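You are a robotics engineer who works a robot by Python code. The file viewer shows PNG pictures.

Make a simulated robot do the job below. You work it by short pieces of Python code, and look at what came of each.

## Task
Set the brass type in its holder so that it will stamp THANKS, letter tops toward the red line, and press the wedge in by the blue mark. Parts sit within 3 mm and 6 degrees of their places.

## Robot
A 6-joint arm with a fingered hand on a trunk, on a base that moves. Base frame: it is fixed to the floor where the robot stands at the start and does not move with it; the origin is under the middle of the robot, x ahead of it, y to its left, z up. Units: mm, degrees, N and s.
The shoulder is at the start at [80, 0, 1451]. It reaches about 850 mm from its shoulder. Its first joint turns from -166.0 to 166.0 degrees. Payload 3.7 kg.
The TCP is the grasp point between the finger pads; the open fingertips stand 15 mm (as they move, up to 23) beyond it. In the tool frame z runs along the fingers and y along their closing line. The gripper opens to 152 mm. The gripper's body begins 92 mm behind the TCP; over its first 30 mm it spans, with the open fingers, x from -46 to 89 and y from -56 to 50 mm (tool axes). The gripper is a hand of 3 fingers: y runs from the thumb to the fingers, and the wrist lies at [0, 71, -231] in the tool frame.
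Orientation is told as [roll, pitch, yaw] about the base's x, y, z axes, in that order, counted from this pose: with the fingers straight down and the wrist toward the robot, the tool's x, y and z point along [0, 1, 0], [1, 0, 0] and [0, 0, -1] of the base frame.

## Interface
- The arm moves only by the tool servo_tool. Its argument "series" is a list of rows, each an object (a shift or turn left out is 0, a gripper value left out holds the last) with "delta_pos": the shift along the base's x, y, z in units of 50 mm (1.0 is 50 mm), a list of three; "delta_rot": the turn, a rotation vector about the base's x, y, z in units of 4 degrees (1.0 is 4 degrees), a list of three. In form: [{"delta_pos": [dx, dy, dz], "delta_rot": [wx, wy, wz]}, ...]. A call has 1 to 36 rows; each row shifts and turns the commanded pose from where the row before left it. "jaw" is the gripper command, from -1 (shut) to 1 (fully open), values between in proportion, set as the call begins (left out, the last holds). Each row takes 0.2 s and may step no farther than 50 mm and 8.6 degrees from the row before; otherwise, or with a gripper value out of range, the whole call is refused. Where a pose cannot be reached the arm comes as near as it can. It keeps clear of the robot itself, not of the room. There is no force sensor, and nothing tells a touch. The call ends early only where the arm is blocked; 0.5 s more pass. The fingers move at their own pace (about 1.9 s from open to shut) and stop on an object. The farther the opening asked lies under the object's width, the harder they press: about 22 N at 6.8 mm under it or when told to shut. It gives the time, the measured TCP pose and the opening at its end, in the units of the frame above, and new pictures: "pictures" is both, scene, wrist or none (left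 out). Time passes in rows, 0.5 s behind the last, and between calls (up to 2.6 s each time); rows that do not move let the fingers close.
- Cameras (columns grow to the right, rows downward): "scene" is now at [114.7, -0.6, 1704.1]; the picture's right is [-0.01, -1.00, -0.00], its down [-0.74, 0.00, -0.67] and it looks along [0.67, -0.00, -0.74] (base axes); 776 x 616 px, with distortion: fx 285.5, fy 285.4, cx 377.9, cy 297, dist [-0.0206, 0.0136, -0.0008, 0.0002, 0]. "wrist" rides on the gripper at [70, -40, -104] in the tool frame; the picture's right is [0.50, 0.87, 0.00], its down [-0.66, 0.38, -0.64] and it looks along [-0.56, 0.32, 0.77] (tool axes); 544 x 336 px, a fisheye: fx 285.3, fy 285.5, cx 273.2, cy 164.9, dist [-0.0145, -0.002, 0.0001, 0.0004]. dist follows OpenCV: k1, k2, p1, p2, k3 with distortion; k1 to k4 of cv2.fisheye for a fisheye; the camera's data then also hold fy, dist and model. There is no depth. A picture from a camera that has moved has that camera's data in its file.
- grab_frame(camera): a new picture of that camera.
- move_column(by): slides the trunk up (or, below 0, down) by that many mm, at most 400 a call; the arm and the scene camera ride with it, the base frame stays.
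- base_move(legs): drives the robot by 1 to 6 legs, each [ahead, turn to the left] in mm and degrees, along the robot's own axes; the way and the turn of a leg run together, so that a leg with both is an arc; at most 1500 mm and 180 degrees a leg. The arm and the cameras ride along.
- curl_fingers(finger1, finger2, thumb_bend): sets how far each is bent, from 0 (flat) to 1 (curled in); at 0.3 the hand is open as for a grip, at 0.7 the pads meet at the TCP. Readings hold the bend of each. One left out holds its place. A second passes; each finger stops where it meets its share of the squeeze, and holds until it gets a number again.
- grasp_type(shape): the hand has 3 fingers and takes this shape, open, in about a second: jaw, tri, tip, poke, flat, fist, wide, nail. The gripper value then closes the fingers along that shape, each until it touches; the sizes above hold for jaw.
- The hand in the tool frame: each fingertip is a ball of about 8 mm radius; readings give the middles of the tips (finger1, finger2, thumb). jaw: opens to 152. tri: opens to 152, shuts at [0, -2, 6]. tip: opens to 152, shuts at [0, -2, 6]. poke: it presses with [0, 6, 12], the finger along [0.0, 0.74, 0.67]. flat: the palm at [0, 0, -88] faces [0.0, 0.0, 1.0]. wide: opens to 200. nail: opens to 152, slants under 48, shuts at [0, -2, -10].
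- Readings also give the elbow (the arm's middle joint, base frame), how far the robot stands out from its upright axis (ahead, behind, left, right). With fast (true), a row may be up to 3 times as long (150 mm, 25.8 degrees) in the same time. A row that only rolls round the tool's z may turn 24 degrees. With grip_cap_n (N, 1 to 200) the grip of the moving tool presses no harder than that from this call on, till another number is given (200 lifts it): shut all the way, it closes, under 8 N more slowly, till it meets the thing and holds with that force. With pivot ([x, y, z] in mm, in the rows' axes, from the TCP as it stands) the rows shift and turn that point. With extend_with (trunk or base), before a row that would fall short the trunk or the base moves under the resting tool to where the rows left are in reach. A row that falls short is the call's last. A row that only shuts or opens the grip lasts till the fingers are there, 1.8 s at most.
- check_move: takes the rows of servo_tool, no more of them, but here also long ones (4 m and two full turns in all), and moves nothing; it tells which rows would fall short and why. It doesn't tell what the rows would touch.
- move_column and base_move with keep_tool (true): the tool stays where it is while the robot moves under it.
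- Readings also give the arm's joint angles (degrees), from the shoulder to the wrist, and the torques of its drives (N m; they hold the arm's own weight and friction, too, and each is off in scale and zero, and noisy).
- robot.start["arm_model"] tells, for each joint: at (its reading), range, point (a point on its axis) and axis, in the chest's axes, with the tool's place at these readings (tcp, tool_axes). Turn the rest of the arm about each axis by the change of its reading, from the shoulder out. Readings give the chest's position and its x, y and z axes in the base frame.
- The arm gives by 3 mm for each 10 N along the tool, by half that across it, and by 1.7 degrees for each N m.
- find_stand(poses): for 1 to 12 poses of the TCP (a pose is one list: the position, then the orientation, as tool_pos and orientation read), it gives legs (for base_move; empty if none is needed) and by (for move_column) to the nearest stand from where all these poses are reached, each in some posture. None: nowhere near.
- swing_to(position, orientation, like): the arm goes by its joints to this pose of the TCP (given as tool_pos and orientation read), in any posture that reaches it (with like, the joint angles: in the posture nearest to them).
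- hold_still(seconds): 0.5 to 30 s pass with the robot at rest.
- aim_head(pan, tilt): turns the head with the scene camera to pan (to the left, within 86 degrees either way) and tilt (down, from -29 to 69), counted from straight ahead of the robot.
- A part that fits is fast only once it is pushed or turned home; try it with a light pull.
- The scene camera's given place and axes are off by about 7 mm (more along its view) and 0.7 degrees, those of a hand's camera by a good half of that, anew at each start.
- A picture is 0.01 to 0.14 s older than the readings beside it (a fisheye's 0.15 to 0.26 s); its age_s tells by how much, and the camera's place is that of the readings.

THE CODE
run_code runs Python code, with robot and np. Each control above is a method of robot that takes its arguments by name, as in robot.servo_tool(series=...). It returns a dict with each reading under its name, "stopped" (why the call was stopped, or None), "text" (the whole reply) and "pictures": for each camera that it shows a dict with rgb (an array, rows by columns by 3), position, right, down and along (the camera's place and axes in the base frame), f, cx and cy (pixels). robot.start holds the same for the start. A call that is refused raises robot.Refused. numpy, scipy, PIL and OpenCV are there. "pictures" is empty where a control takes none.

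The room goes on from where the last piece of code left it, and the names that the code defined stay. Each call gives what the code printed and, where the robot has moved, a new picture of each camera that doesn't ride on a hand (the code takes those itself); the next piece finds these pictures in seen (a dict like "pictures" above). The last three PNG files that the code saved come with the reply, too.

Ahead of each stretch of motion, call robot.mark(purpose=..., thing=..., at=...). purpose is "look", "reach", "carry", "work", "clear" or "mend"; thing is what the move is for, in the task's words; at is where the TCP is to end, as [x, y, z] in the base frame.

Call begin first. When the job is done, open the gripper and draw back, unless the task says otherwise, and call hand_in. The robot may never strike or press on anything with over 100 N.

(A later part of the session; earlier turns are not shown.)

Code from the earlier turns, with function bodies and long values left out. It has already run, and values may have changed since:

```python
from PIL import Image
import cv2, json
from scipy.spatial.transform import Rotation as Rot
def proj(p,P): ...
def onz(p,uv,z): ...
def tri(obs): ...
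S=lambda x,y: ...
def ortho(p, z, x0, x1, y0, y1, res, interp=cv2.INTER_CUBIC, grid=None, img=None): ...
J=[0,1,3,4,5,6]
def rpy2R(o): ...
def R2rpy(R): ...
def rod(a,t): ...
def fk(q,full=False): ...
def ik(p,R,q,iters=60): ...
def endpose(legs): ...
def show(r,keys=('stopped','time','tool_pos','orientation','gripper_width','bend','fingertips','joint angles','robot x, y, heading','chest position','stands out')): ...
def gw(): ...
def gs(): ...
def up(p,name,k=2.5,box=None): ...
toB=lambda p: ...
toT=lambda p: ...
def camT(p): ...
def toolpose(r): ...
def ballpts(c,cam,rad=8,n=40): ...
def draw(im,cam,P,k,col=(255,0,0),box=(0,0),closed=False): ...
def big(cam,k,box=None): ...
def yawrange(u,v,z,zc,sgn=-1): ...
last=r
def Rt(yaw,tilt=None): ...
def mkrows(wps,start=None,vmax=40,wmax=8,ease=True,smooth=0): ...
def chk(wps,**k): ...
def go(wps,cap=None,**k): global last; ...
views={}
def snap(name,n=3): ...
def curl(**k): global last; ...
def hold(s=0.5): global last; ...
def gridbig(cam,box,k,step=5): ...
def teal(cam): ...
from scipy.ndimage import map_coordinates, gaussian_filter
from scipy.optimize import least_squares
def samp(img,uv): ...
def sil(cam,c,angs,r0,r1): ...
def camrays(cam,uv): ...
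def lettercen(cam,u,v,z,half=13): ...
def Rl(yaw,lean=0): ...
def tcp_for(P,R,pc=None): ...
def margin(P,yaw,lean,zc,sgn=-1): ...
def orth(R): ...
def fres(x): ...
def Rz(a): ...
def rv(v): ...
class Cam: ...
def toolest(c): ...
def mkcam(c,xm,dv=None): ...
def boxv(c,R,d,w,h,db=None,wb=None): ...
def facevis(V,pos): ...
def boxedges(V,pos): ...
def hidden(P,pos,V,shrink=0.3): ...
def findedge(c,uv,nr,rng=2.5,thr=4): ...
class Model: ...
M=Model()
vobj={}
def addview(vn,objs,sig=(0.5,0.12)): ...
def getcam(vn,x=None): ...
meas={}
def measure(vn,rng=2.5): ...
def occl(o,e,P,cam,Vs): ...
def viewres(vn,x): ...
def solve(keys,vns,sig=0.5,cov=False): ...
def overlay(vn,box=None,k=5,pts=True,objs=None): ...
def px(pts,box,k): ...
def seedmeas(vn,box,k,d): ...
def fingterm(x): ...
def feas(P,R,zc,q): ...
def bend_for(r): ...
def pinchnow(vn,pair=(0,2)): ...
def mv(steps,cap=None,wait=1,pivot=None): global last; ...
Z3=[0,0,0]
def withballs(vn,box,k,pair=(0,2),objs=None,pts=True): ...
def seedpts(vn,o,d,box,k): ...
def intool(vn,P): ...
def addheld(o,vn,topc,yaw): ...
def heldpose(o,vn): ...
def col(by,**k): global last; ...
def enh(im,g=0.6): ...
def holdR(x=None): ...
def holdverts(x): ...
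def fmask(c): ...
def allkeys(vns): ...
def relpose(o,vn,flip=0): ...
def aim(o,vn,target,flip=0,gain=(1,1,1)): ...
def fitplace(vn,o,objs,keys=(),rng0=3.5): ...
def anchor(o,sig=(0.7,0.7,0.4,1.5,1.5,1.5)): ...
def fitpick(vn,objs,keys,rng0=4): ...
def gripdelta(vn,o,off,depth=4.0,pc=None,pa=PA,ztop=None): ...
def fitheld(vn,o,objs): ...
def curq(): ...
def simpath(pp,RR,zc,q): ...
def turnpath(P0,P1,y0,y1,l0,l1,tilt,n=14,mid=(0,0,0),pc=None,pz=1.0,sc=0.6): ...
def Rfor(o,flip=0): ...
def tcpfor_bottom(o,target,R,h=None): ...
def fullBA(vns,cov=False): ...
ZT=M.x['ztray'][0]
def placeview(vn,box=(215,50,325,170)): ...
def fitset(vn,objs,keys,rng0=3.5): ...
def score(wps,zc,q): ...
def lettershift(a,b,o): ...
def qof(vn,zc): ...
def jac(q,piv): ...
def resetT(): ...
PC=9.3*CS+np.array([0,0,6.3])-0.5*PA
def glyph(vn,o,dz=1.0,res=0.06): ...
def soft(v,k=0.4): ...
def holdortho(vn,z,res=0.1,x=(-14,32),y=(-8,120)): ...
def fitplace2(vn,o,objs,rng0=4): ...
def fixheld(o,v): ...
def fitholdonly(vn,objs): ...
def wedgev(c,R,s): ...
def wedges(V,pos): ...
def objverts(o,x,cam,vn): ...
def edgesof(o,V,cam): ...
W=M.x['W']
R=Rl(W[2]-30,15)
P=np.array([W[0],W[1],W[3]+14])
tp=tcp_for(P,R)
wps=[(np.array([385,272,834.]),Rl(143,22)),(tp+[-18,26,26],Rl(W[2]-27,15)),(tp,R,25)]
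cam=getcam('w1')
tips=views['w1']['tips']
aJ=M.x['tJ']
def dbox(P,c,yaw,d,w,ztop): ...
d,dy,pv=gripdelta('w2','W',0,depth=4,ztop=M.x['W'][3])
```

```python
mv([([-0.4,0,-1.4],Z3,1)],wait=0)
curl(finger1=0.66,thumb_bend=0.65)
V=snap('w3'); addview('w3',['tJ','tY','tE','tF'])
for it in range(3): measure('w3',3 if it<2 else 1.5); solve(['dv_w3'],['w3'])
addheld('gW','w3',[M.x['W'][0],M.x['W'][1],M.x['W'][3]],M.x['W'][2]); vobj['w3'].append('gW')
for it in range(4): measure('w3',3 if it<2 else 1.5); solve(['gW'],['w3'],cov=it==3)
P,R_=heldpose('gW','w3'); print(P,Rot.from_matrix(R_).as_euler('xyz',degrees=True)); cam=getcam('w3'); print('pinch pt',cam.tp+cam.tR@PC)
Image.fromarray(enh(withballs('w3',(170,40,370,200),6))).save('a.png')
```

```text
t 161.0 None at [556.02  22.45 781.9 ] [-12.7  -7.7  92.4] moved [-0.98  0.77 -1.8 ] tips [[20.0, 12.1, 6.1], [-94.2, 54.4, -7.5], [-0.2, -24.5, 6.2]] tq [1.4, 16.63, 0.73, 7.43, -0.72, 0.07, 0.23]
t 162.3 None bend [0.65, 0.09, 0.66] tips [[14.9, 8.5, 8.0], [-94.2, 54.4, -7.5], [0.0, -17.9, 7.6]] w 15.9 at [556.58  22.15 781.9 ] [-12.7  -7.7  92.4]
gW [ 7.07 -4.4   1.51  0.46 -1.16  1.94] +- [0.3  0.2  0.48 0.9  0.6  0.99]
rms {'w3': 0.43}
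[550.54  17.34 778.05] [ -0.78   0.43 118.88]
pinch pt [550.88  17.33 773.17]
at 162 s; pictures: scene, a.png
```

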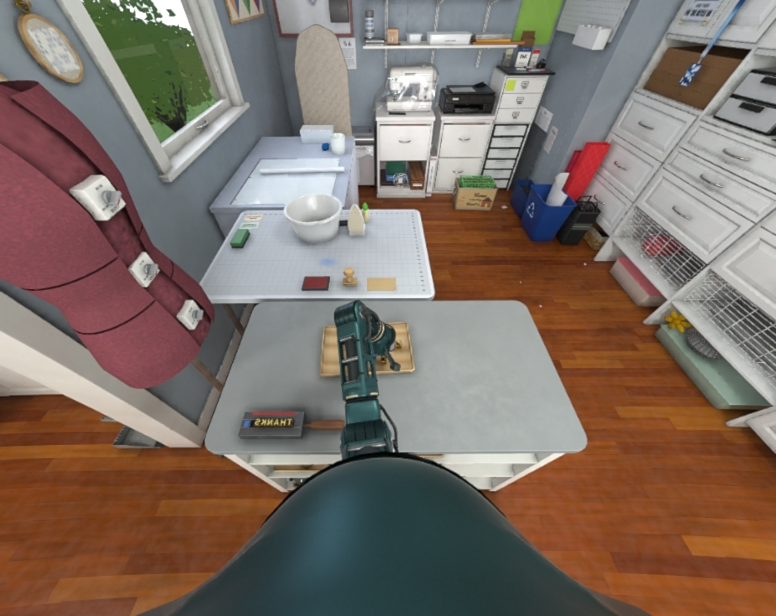

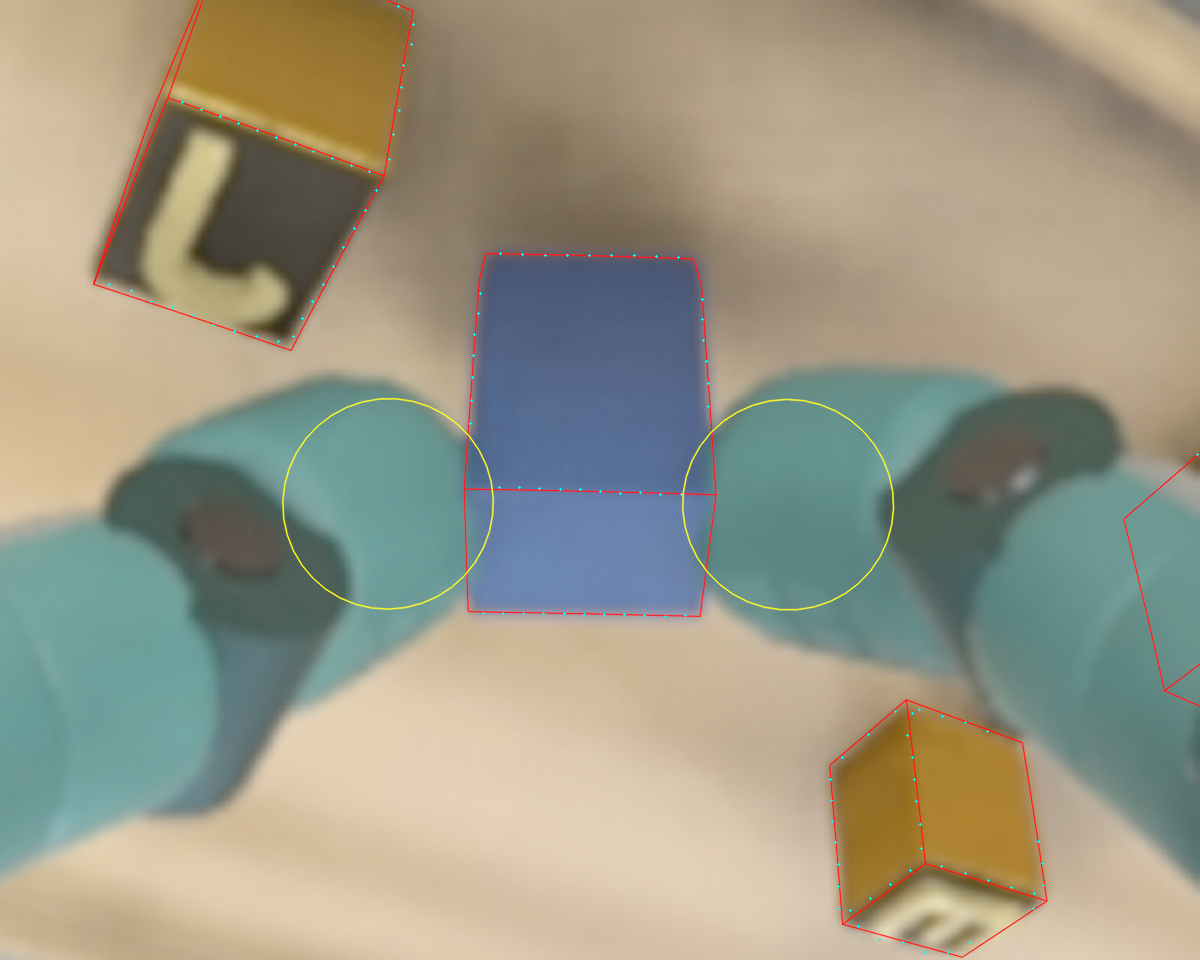

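```python
HW=M.x['wd'][2]
def relW(vn,flip=180):
    P,R=heldpose('gW',vn); p,Rh=holdR(); B=P-R[:,2]*HW; w=np.degrees(Rot.from_matrix(Rh@Rz(flip)@R.T).as_rotvec())
    return (B-p)@Rh,w,B,(P-p)@Rh
anchor('gW')
Rw=Rfor('gW',180); print(R2rpy(Rw)); tp=tcpfor_bottom('gW',[0,105,15.5],Rw,h=HW)
p0,R0w=toolpose(last)
wps=[(p0+[0,0,12],R0w,12),(p0+[-3,6,45],R0w),(tp+[30,-30,19],Rl(148,15)),(tp+[0,0,8],Rw),(tp,Rw,15)]
chk(wps)
robot.mark(purpose='carry',thing='wedge',at=toB(tcpfor_bottom('gW',[0,104.7,-10.5],Rw,h=HW)).tolist())
go(wps); hold(0.6)
fitplace2('w4','gW',['sS','sK','sN','sA'])
print(relW('w4'))
Image.fromarray(np.hstack([enh(overlay('w4',(205,20,335,170),6)),enh(big(views['w4'],6,(205,20,335,170)))])).save('a.png')
```

```text
[-11.82  -7.78 153.14]
13 rows: every row is in reach
fingertips at the last pose, as now bent (base frame): [[713.0, 69.0, 808.0], [767.0, 165.0, 851.0], [742.0, 57.0, 808.0]]
t 165.4 at [356.73 330.56 818.3 ] [-12.3  -7.4 152.9] err [-0.59  0.36  0.14] [ 0.25 -0.55 -0.31] q [-54.3, 16.9, 0.0, 104.2, -31.5, -102.8, -105.5]
t 166.0 bend [0.65, 0.09, 0.65] tips [[14.9, 8.5, 8.0], [-94.2, 54.4, -7.5], [0.0, -17.9, 7.6]] at [356.76 330.47 818.4 ] [-12.3  -7.6 153. ]
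w4 rms 0.2 dv [ 0.22  0.13  0.38  0.   -0.    0.  ] held [ 6.3  -4.47  1.81  1.11 -0.85  1.62]
(array([  1.19, 105.78,  14.88]), array([ 0.3 ,  0.86, -0.03]), array([359.07, 323.28, 784.42]), array([  0.75, 105.93,  44.51]))
at 166 s; pictures: scene, a.png
```

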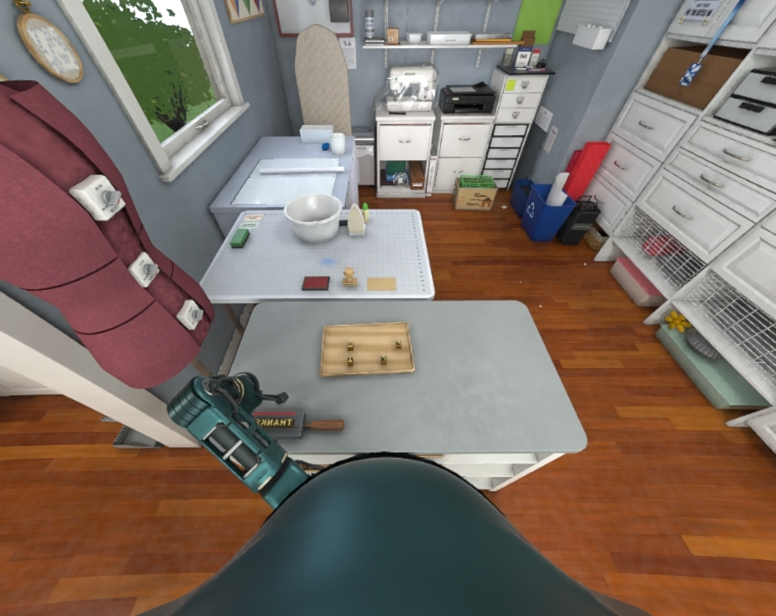

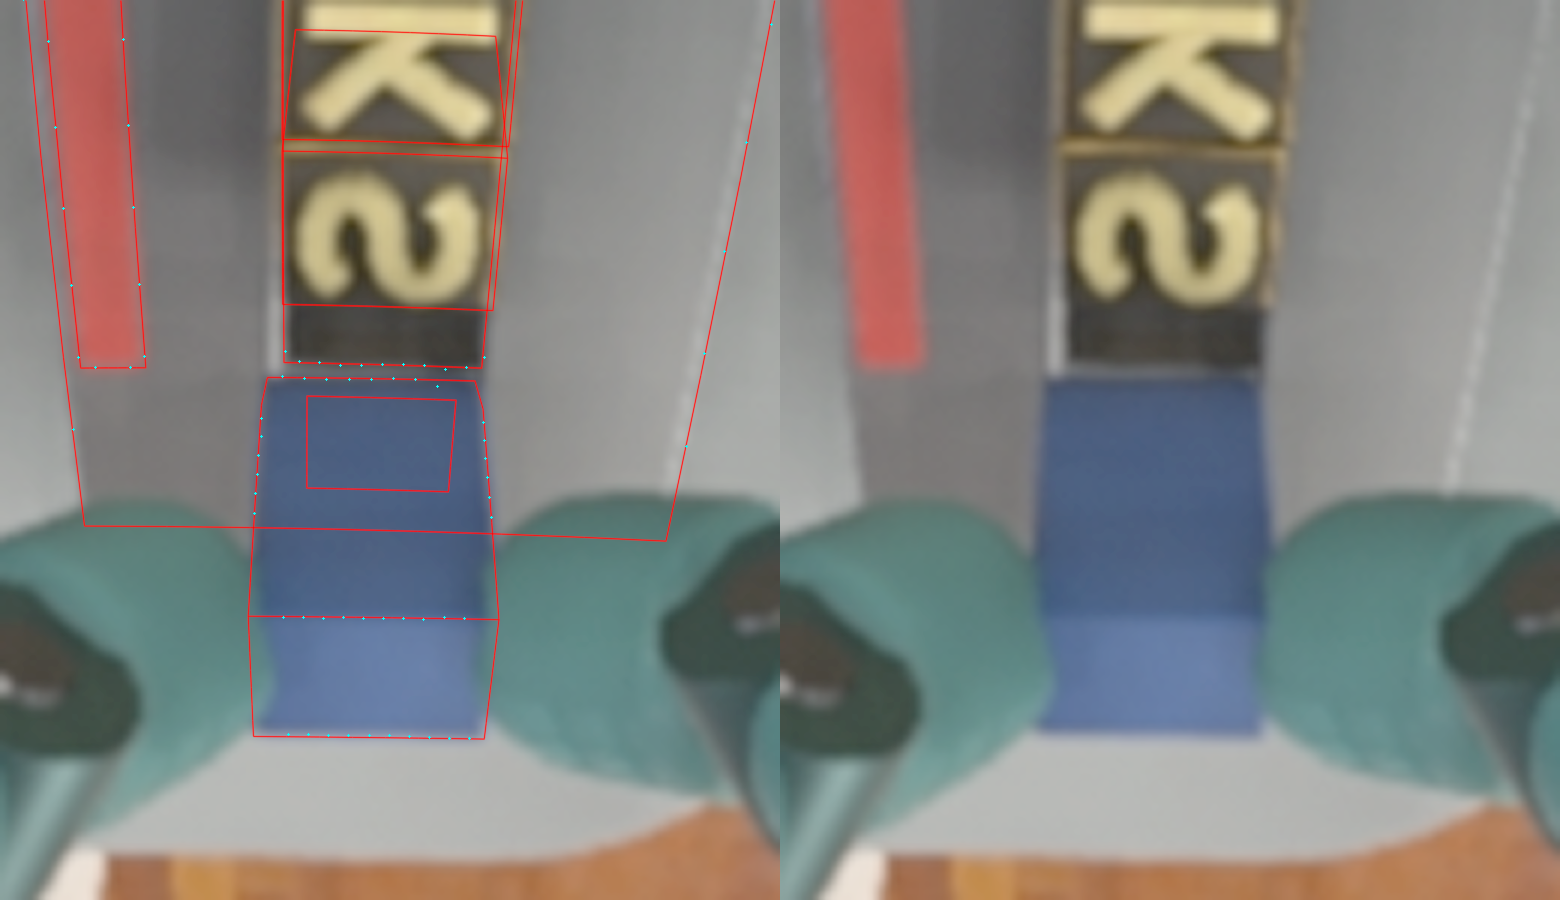

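```python
def aimW(vn,target):
    b,w,B,T_=relW(vn); p,Rh=holdR(); cam=getcam(vn); return Rh@(np.array(target)-b),w,B-cam.tp
d,w,pv=aimW('w4',[0.15,105.3,2.3]); print(d,w,pv)
mv([([d[0],d[1],-3],w*0.8,1),([0,0,d[2]+3],Z3,2)],wait=4,pivot=pv)
fitplace2('w5','gW',['sS','sK','sN','sA'])
print(relW('w5'))
Image.fromarray(np.hstack([enh(overlay('w5',(205,20,335,170),6)),enh(big(views['w5'],6,(205,20,335,170)))])).save('a.png')
```

```text
[ -1.05  -0.47 -12.58] [ 0.3   0.86 -0.03] [  1.41  -7.13 -33.29]
t 167.4 None at [354.81 328.43 805.2 ] [-11.9  -8.3 152.9] moved [ -1.96  -2.04 -13.2 ] tips [[14.9, 8.5, 8.0], [-94.2, 54.4, -7.5], [0.0, -17.9, 7.6]] tq [1.66, 14.44, 0.36, 7.03, -0.63, 0.09, 0.2]
w5 rms 0.29 dv [ 0.79  0.9  -0.1   0.04 -0.   -0.01] held [ 6.38 -4.56  1.66  2.07 -0.5   2.6 ]
(array([ -0.48, 104.79,   2.68]), array([1.02, 0.49, 1.12]), array([357.38, 322.31, 772.22]), array([ -0.74, 105.32,  32.31]))
at 167 s; pictures: scene, a.png
```

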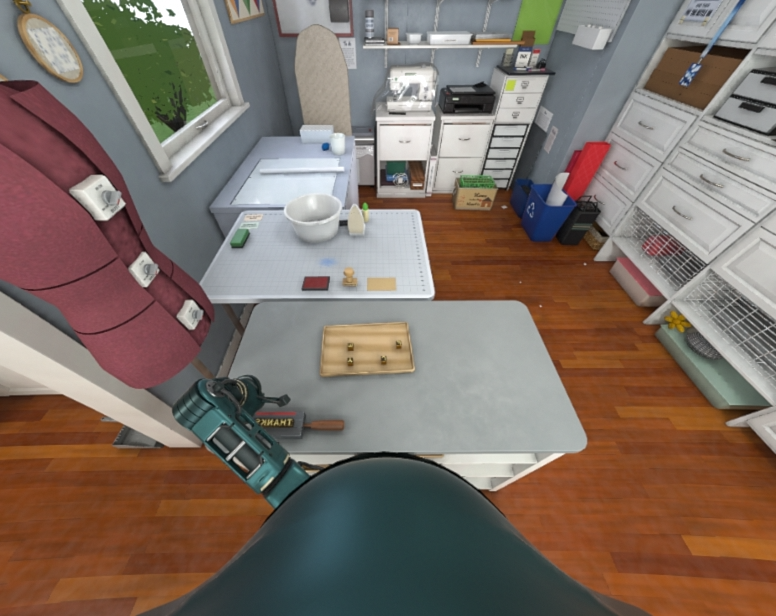

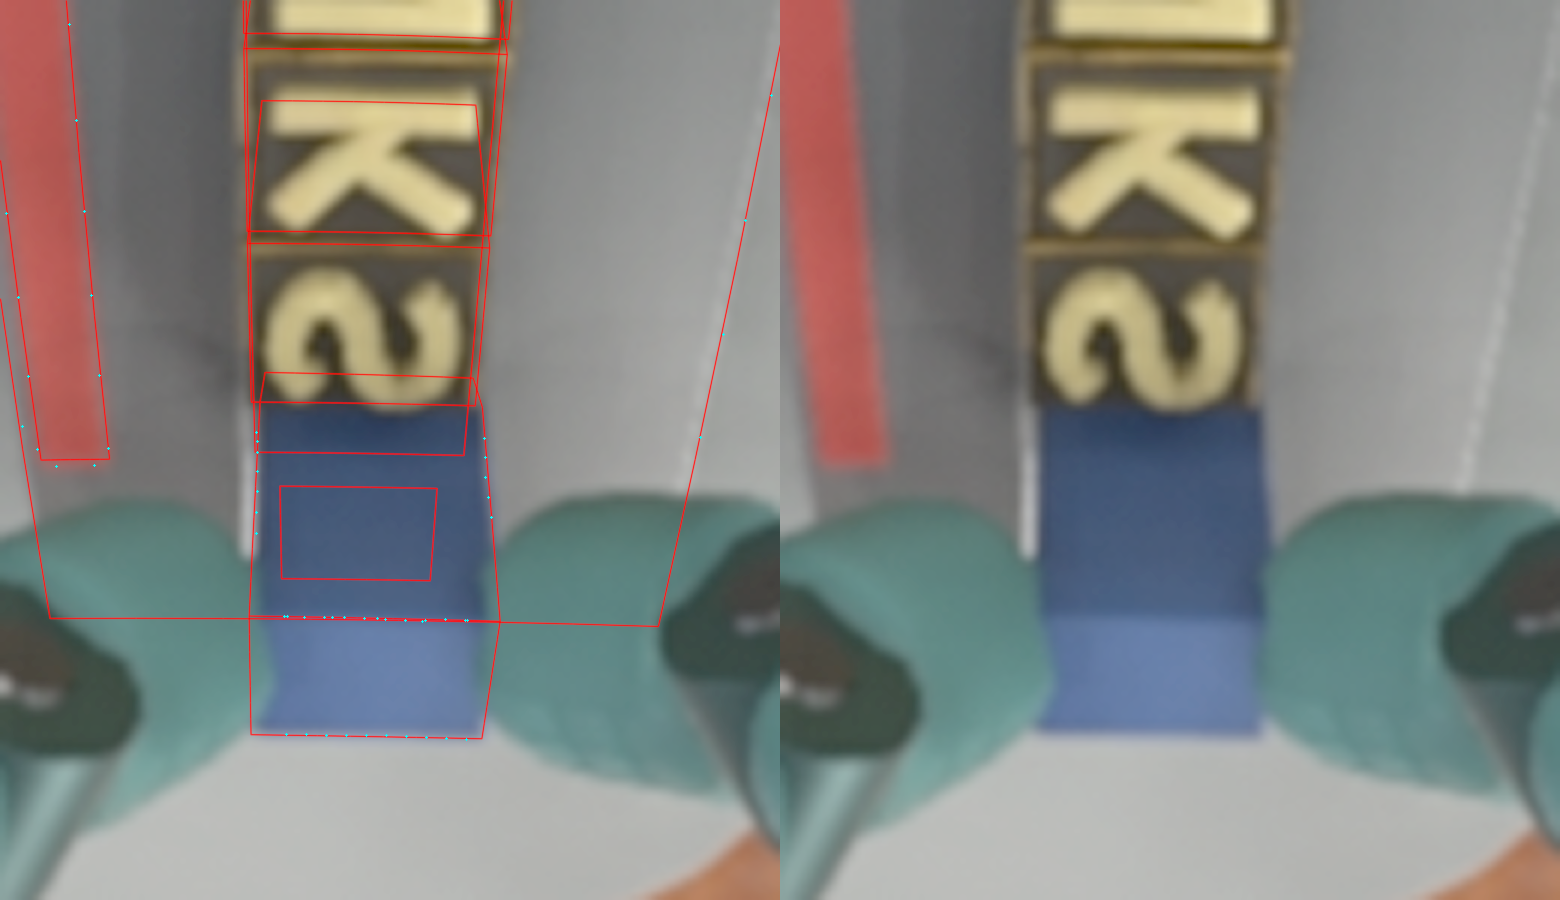

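```python
from scipy.spatial import ConvexHull
_occl0=occl
def occl(o,e,P,cam,Vs):
    h=_occl0(o,e,P,cam,Vs)
    for o2,V2 in Vs.items():
        if o2!=o and o2 in('W','gW','sW'):
            hull=cv2.convexHull(cam.proj(V2).astype(np.float32)); uv=cam.proj(P)
            ins=np.array([cv2.pointPolygonTest(hull,(float(u[0]),float(u[1])),True)>-2 for u in uv])
            far=np.linalg.norm(P-cam.pos,axis=1)>np.linalg.norm(V2-cam.pos,axis=1).min()
            if o=='hold': h|=ins&far
    return h
def refitW(vn,keys=('gW',)):
    for it in range(5):
        measure(vn,3 if it<2 else 1.5); meas[vn]=[m for m in meas[vn] if m[0] in('hold','gW')]; solve(['dv_'+vn]+(list(keys) if it else []),[vn])
    print(vn,'rms',np.std(viewres(vn,M.x)).round(2),'dv',M.x['dv_'+vn],'held',M.x['gW']); print(relW(vn))
refitW('w4'); g4=M.x['gW'].copy(); anchor('gW',(0.3,0.3,0.3,0.5,0.5,0.5))
refitW('w5')
Image.fromarray(np.hstack([enh(overlay('w5',(185,0,355,170),5)),enh(big(views['w5'],5,(185,0,355,170)))])).save('a.png')
```

```text
w4 rms 0.2 dv [ 0.22  0.13  0.38  0.   -0.    0.  ] held [ 6.3  -4.47  1.81  1.11 -0.85  1.62]
(array([  1.19, 105.78,  14.88]), array([ 0.3 ,  0.86, -0.03]), array([359.07, 323.28, 784.42]), array([  0.75, 105.93,  44.51]))
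w5 rms 0.21 dv [ 0.77  0.23 -0.23  0.01 -0.01  0.01] held [ 6.22 -4.48  1.92  1.32 -0.58  1.79]
(array([ -0.7 , 104.58,   2.35]), array([0.6 , 0.11, 0.18]), array([357.17, 322.09, 771.89]), array([ -0.76, 104.89,  31.98]))
at 167 s; pictures: a.png
```

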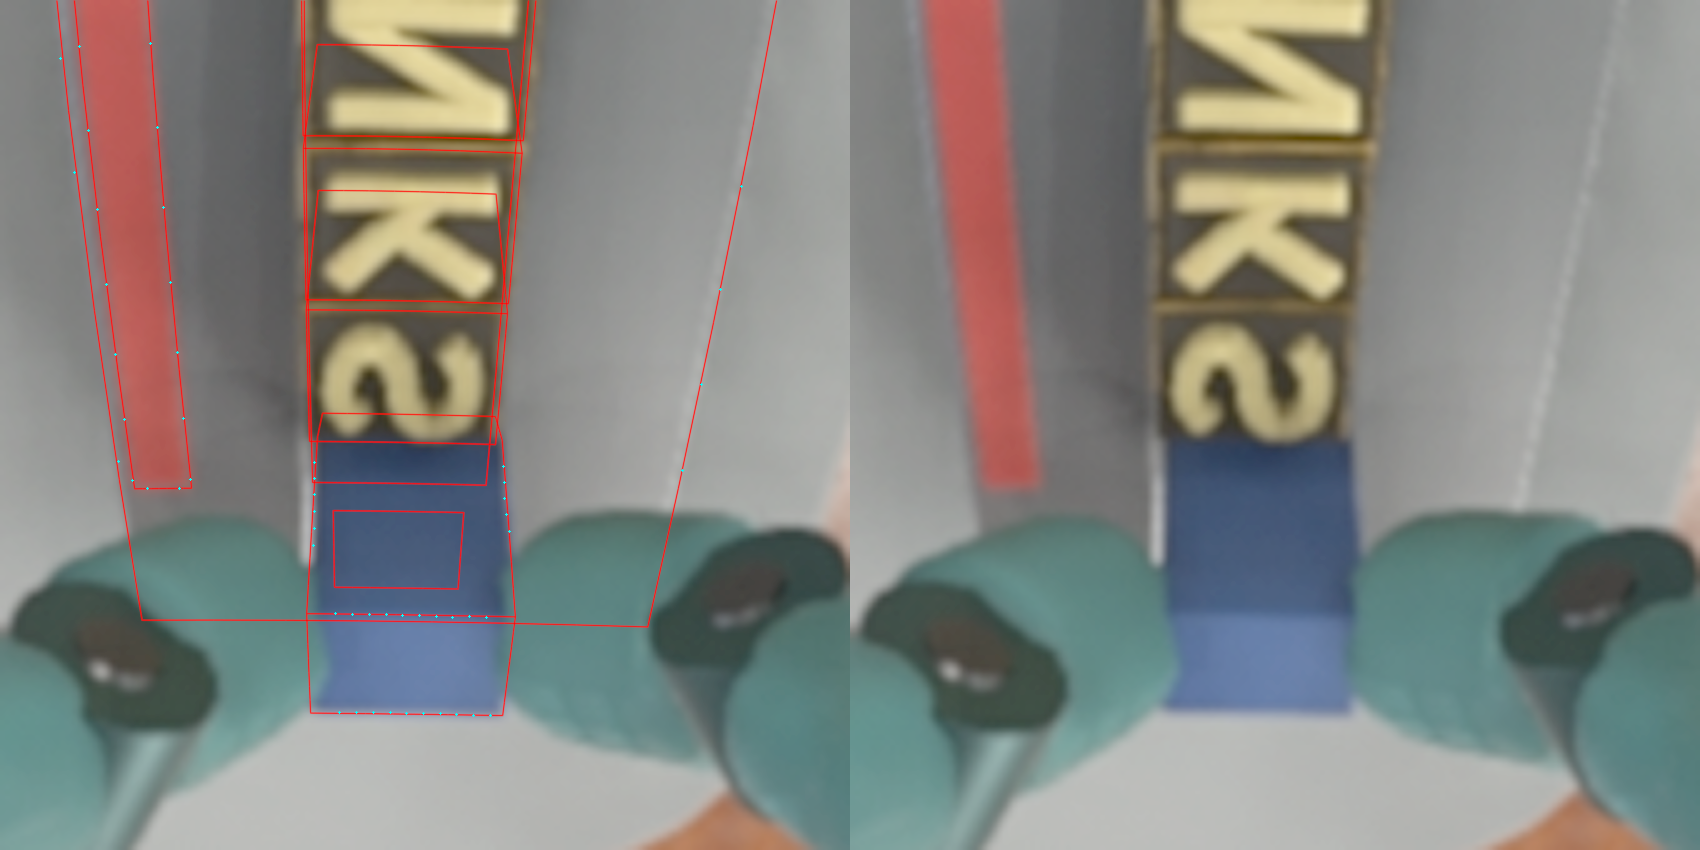

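```python
mv([([0.65,0.15,-0.8],Z3,1),([0,0,-4.8],Z3,2)],wait=4)
fitplace2('w6','gW',['sS','sK','sN','sA'])
print(relW('w6'))
Image.fromarray(np.hstack([enh(overlay('w6',(185,0,355,170),5)),enh(big(views['w6'],5,(185,0,355,170)))])).save('a.png')
```

```text
t 168.9 None at [356.88 328.67 798.1 ] [-11.9  -8.3 152.9] moved [ 2.07  0.24 -7.1 ] tips [[14.9, 8.5, 8.0], [-94.2, 54.4, -7.5], [0.0, -17.9, 7.6]] tq [1.58, 14.35, 0.65, 7.21, -0.61, 0.11, 0.15]
w6 rms 0.2 dv [-0.3  -0.    0.77 -0.01  0.01  0.  ] held [ 6.27 -4.37  1.85  1.05 -0.72  1.79]
(array([  0.02, 104.15,  -3.95]), array([ 0.41, -0.03,  0.16]), array([357.89, 321.66, 765.58]), array([  0.04, 104.36,  25.68]))
at 169 s; pictures: scene, a.png
```

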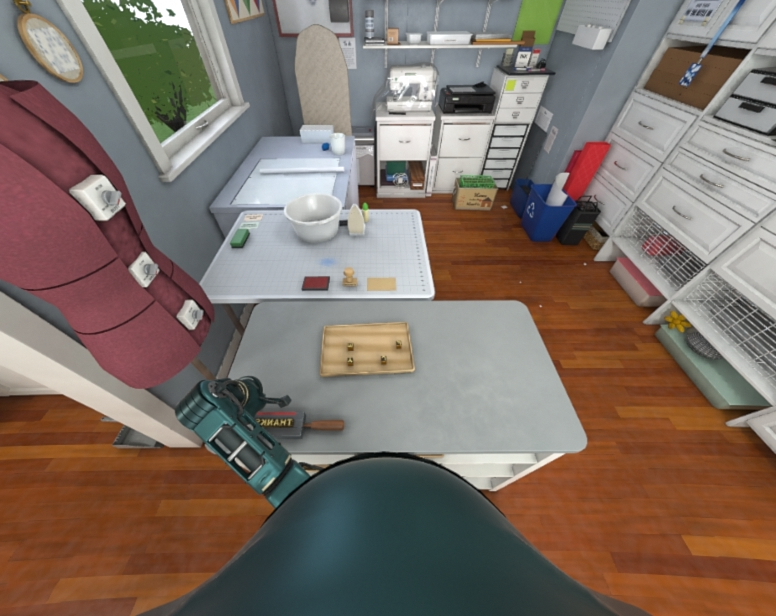

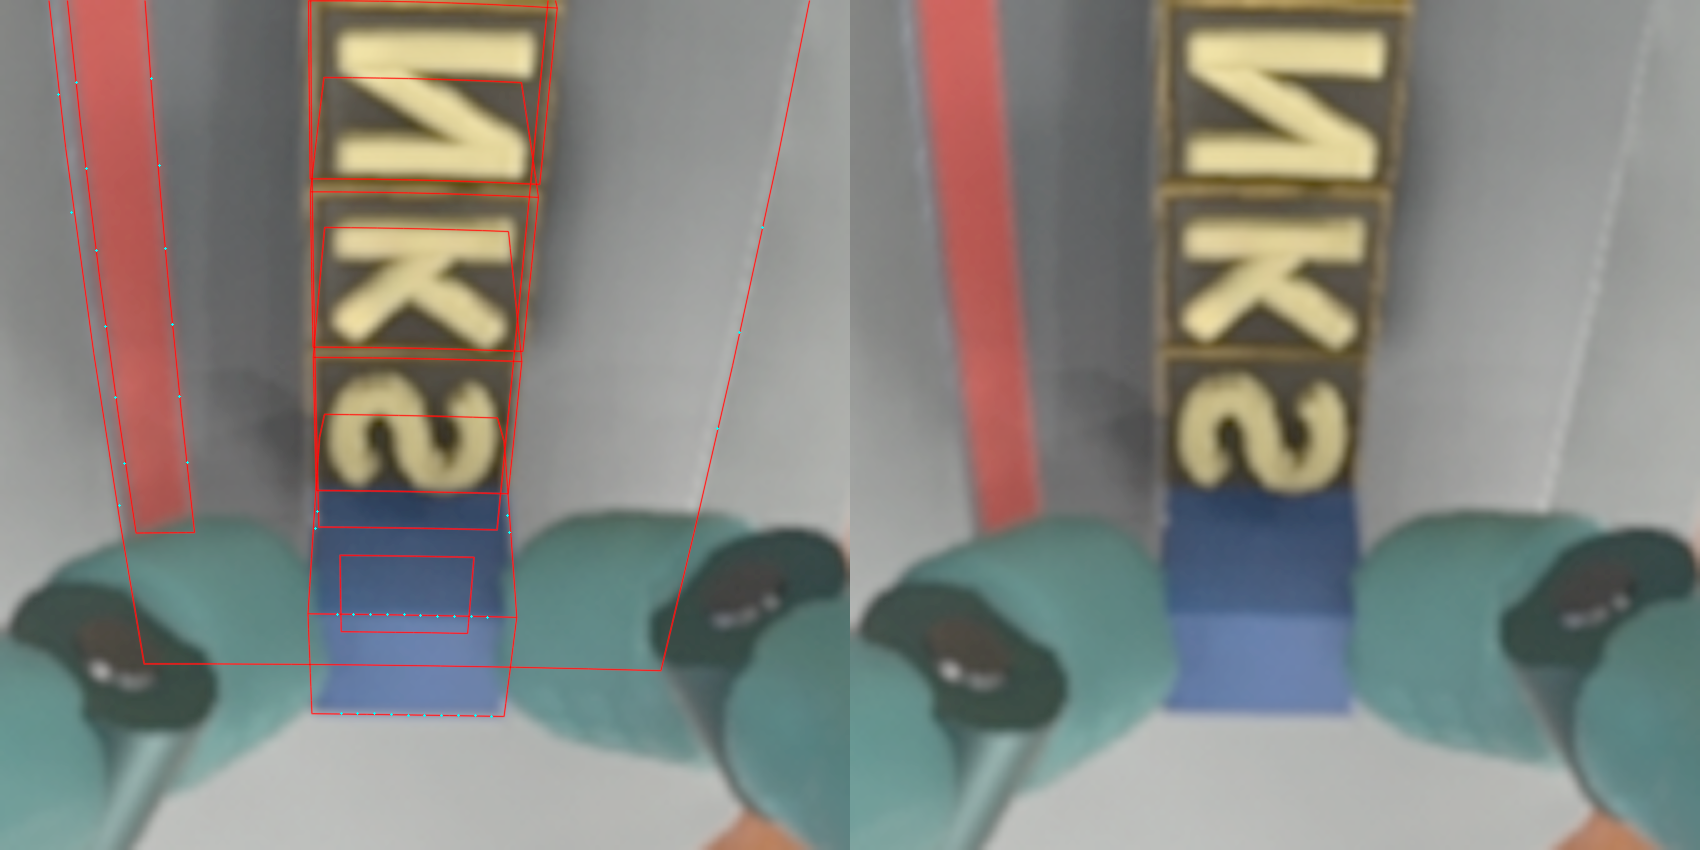

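```python
robot.mark(purpose='work',thing='wedge',at=toB(toolpose(last)[0]+[0,0,-9]).tolist())
tq0=np.array(last['joint torques'])
mv([([0,0.1,-7.0],Z3,3)],wait=3)
print('dtq',np.array(last['joint torques'])-tq0)
fitplace2('w7','gW',['sS','sK','sN','sA'])
print(relW('w7'))
Image.fromarray(np.hstack([enh(overlay('w7',(185,0,355,170),5)),enh(big(views['w7'],5,(185,0,355,170)))])).save('a.png')
```

```text
t 170.2 None at [356.49 328.83 792.9 ] [-12.   -8.2 153.1] moved [-0.39  0.16 -5.2 ] tips [[14.9, 8.0, 7.2], [-94.2, 54.4, -7.5], [0.2, -18.5, 6.8]] tq [1.67, 12.96, 0.45, 5.47, -0.51, 0.02, 0.13]
dtq [ 0.09 -1.39 -0.2  -1.74  0.1  -0.09 -0.02]
w7 rms 0.17 dv [-0.12 -0.    0.69 -0.01  0.01  0.01] held [ 5.89 -4.25  1.59  1.4  -0.27  1.68]
(array([  0.25, 103.89,  -9.38]), array([ 0.95,  0.16, -0.08]), array([358.11, 321.4 , 760.16]), array([  0.16, 104.38,  20.25]))
at 170 s; pictures: scene, a.png
```

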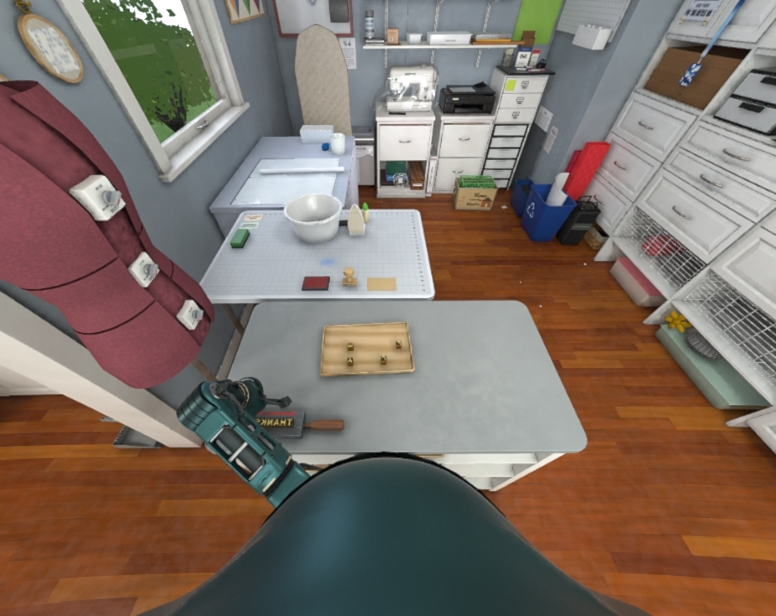

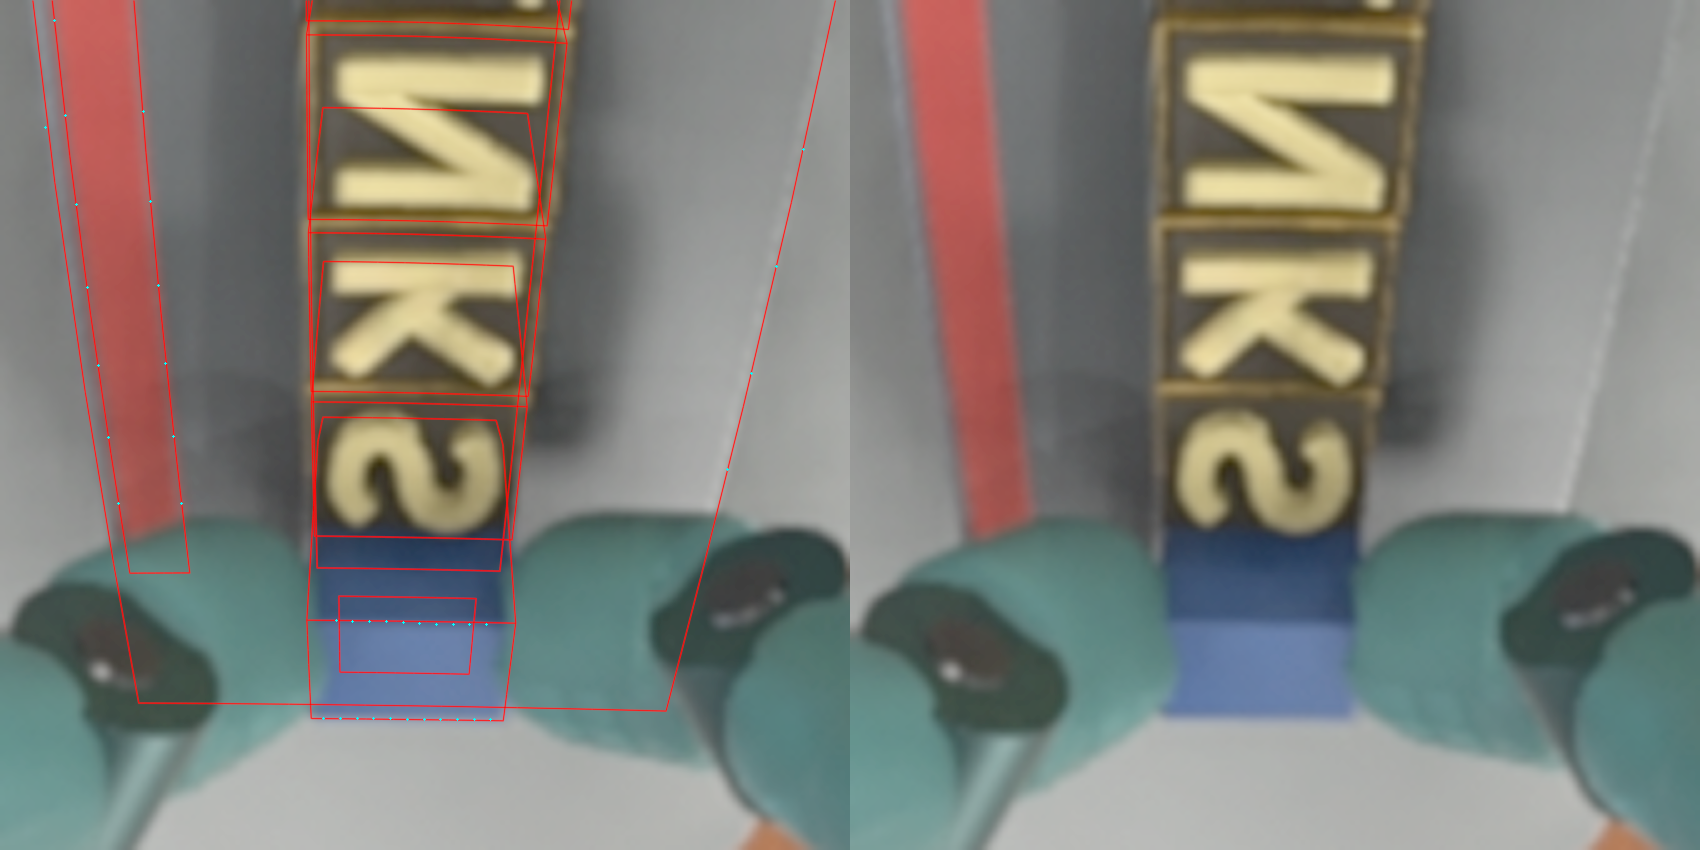

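```python
from scipy.ndimage import map_coordinates
pH,RH=holdR()
Xg,Yg=np.meshgrid(np.arange(-7.5,7.6,0.4),np.arange(52,94,0.4),indexing='ij'); PG=pH+np.c_[Xg.ravel(),Yg.ravel(),np.full(Xg.size,12.3)]@RH.T
def gray(vn): return gaussian_filter(views[vn]['rgb'][...,:2].astype(float).mean(2),0.6)
def samp(g,cam):
    uv=cam.proj(PG); v=map_coordinates(g,[uv[:,1],uv[:,0]],order=1,mode='nearest').reshape(Xg.shape)
    v=v-gaussian_filter(v,10); return (v/np.sqrt(gaussian_filter(v*v,14))).ravel()
ref=samp(gray('w5'),getcam('w5'))
def alignlet(vn):
    g=gray(vn); k='dv_'+vn
    def f(v):
        x=dict(M.x); x[k]=v; return np.r_[(samp(g,getcam(vn,x))-ref)*0.5,v/np.array([2,2,2,.08,.08,.08])]
    s=least_squares(f,M.x[k].copy(),x_scale=[1,1,1,.3,.3,.3],diff_step=None); M.x[k]=s.x; return s.x,np.sqrt(np.mean(s.fun[:-6]**2))*2
def edge_y(vn,z,y0,y1,xr=(-4,4)):
    cam=getcam(vn); ys=np.arange(y0,y1,0.05); X,Y=np.meshgrid(np.linspace(*xr,21),ys,indexing='ij')
    uv=cam.proj(pH+np.c_[X.ravel(),Y.ravel(),np.full(X.size,z)]@RH.T); f=views[vn]['rgb'].astype(float)
    pr=np.stack([map_coordinates(f[...,c],[uv[:,1],uv[:,0]],order=3).reshape(X.shape).mean(0) for c in range(3)],1)
    gdt=np.linalg.norm(np.gradient(gaussian_filter(pr,(4,0)),axis=0),axis=1); i=gdt[10:-10].argmax()+10; return ys[i]
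def wtop(vn,yn=97.7,zg=19.5):
    c=(getcam(vn).pos-pH)@RH
    e1=edge_y(vn,zg,95.5,102); e2=edge_y(vn,zg,106,118)
    zz=lambda e,y:c[2]+(zg-c[2])*(y-c[1])/(e-c[1])
    print(vn,'cam',c,'edges at z=%.1f:'%zg,round(e1,2),round(e2,2),'-> top z',round(zz(e1,yn),2),round(zz(e2,yn+13.4),2))
for vn in('w6','w7'): print(alignlet(vn))
wtop('w6',zg=25.5); wtop('w7')
```

```text
(array([-0.31, -0.11,  0.82, -0.  ,  0.  , -0.01]), np.float64(0.14024572636734606))
(array([-0.09,  0.69,  0.81, -0.  ,  0.01, -0.01]), np.float64(0.1581713875242208))
w6 cam [  2.72  10.08 108.17] edges at z=25.5: 97.85 111.15 -> top z 25.64 25.54
w7 cam [  2.93  10.54 102.43] edges at z=19.5: 99.55 112.55 -> top z 21.22 20.68
at 170 s; pictures: none, as the robot has not moved
```

```python
def Fz(tq,tq0):
    pp,RR,P,A=fk(curq(),True); Jm=np.cross(A,(pp+RR@PC)-P)/1000; dt=(np.array(tq)-tq0)[J]
    return -np.linalg.lstsq(Jm,dt,rcond=None)[0]
def wcheck(vn):
    snap(vn); addview(vn,['gW','hold','sS','sK','sN','sA'],sig=(0.8,0.12)); print(alignlet(vn)); wtop(vn); print('force on hand',Fz(last['joint torques'],tq0))
print(Fz(last['joint torques'],tq0))
mv([([0,0,-4.0],Z3,3)],wait=2)
wcheck('w8')
Image.fromarray(np.hstack([enh(big(views[v],5,(185,0,355,170))) for v in('w7','w8')])).save('a.png')
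```

```text
[-1.42 -1.31  5.93]
t 171.7 None at [357.53 328.94 789.9 ] [-11.9  -8.2 152.8] moved [ 1.04  0.12 -3.  ] tips [[15.1, 8.1, 5.9], [-94.2, 54.4, -7.5], [0.2, -18.5, 7.5]] tq [1.57, 13.34, 0.45, 5.63, -0.41, -0.09, 0.12]
(array([-0.44,  0.25, -0.28, -0.01,  0.01,  0.02]), np.float64(0.16582774988795296))
w8 cam [ 2.78 10.43 98.52] edges at z=19.5: 97.25 111.05 -> top z 19.09 19.46
force on hand [-1.01 -1.32  4.98]
at 172 s; pictures: scene, a.png
```

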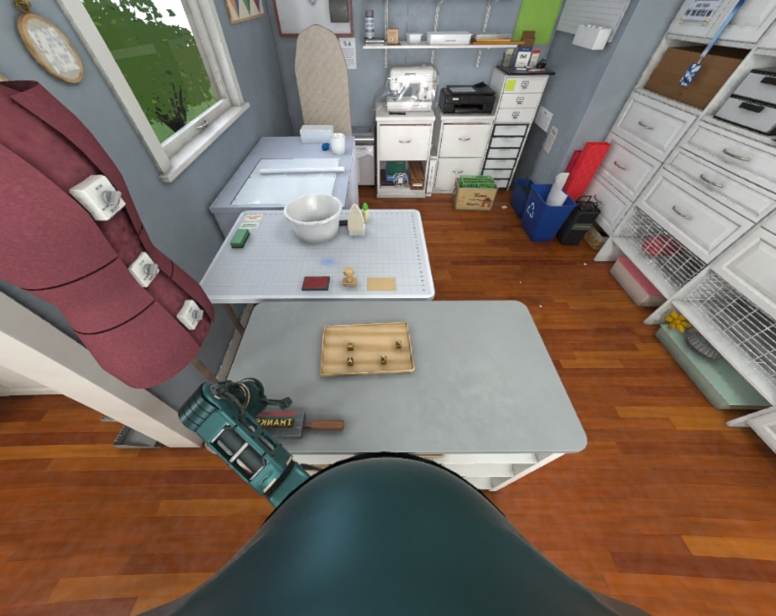

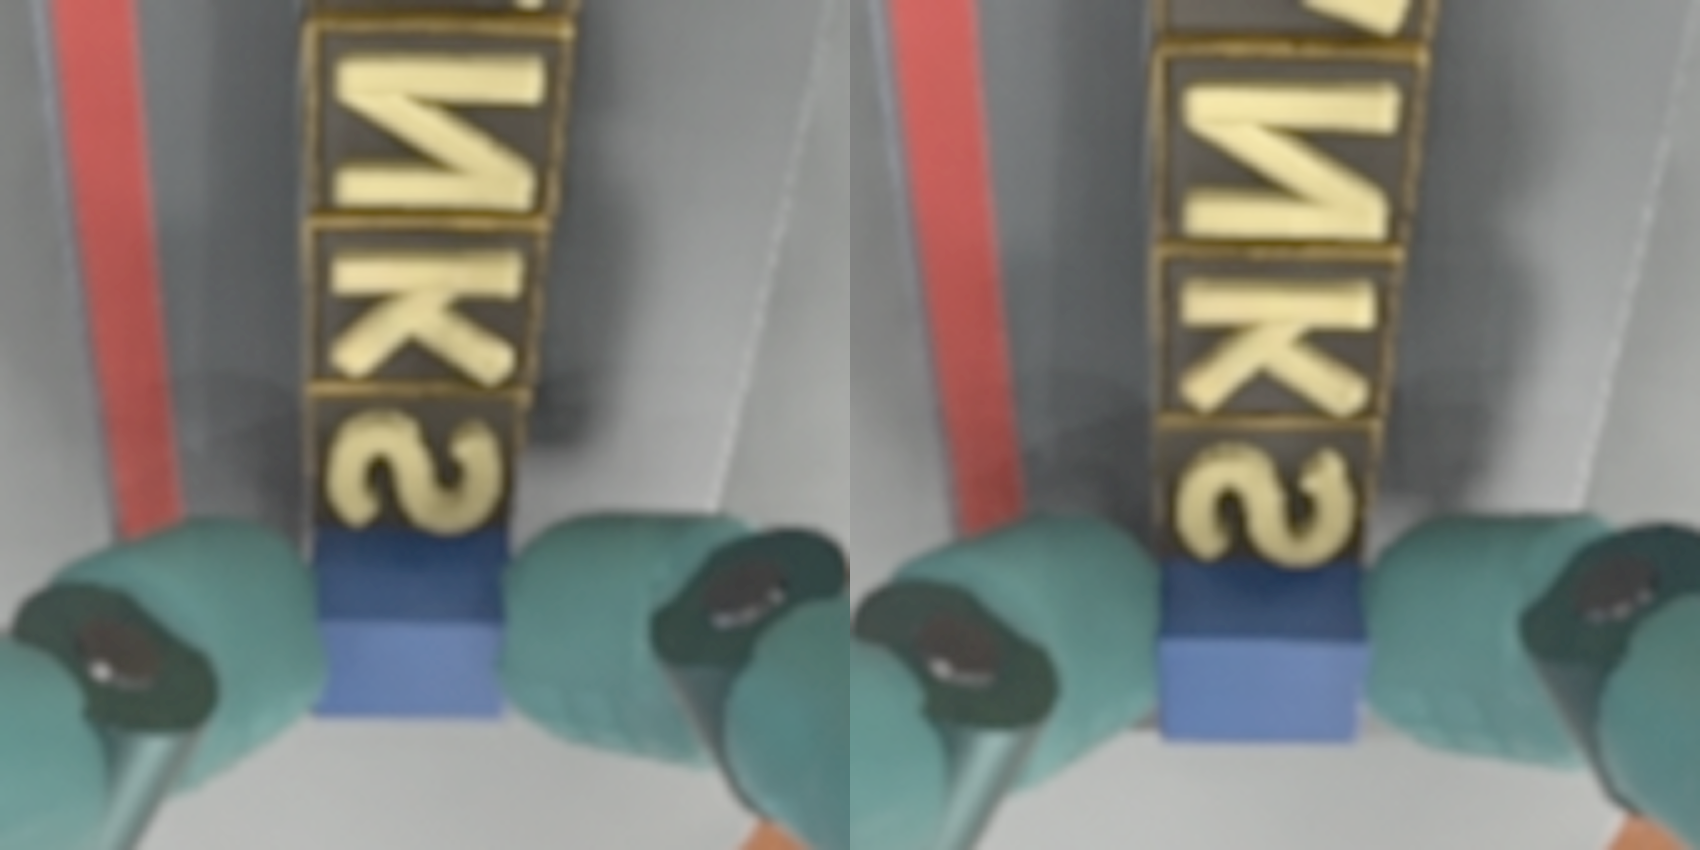

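```python
sel=[]
for vn in views:
    if 'hold' in vobj.get(vn,[]):
        cam=getcam(vn); c=(cam.pos-pH)@RH; uv=cam.proj((pH+RH@[0,105,-5])[None])[0]
        print(vn,c.round(0),uv.round(0), fmask(views[vn])[int(np.clip(uv[1],0,335)),int(np.clip(uv[0],0,543))])
```

```text
h1 [ 153. -175.  112.] [461. 221.] True
p1 [ 13. -61. 142.] [280. 153.] False
p2 [  3. -62. 118.] [263. 181.] False
p3 [  4. -62. 110.] [265. 189.] False
p4 [  3. -61. 103.] [264. 197.] False
p5 [  3. -60. 136.] [264. 160.] False
k4 [  6. 163. 129.] [276.  29.] False
k5 [  2. 163. 115.] [273.  43.] False
k6 [  1. 163. 109.] [274.  48.] False
k7 [  2. 163. 134.] [276.  26.] False
t5 [-69. -39. 139.] [395. 172.] True
t6 [-69. -39. 126.] [401. 186.] True
t7 [-69. -38. 125.] [401. 182.] True
t8 [-70. -38. 125.] [399. 183.] True
t9 [-70. -38. 120.] [401. 188.] True
t10 [-68. -38. 144.] [392. 163.] True
a4 [  3. 132. 128.] [276. -29.] False
a5 [  3. 132. 114.] [275. -22.] False
a6 [  1. 134. 108.] [278. -16.] False
a7 [  1. 129. 103.] [278. -25.] False
a8 [  1. 130. 135.] [279. -38.] False
n4 [  2. -34. 121.] [266. 132.] False
n5 [ -0. -35. 116.] [262. 136.] False
n6 [ -0. -37. 105.] [262. 152.] False
n7 [ -0. -36.  99.] [261. 159.] False
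n8 [ -0. -36. 128.] [263. 124.] False
s4 [ -4. -13. 103.] [276.  77.] False
s5 [ -6. -13.  89.] [273.  95.] False
s6 [ -7. -14.  88.] [271.  98.] False
s7 [ -6. -13.  83.] [271. 104.] False
s8 [ -6. -20.  78.] [270. 119.] False
s9 [ -6. -19. 111.] [277.  73.] False
w4 [  2.  12. 127.] [269.  65.] False
w5 [  2.  11. 114.] [265.  81.] False
w6 [  3.  10. 108.] [266.  89.] False
w7 [  3.  11. 102.] [267.  96.] False
w8 [ 3. 10. 99.] [267. 101.] False
at 172 s; pictures: none, as the robot has not moved
```

```python
tiles=[]
for vn in ['p5','n8','s4','k7','k4']:
    cam=getcam(vn); uv=cam.proj((pH+RH@[0,102,-5])[None])[0]; x0,y0=int(uv[0])-30,max(0,int(uv[1])-36); box=(x0,y0,x0+60,y0+72)
    im=big(views[vn],6,box).astype(float); im=(255*np.clip(im/150,0,1)**0.6).astype(np.uint8); im2=im.copy()
    for z,colr in((0,(255,0,0)),(-10.5,(0,255,0)),(-20,(0,255,255))):
        Q=pH+np.array([[-9.2,96,z],[-9.2,111.8,z],[9.2,111.8,z],[9.2,96,z]])@RH.T
        for i in range(3): draw(im2,cam.d(),np.linspace(Q[i],Q[i+1],8),6,colr,np.array(box))
    tiles.append(np.vstack([im,im2]))
Image.fromarray(np.hstack(tiles)).save('a.png')
```

```text
at 172 s; pictures: a.png
```

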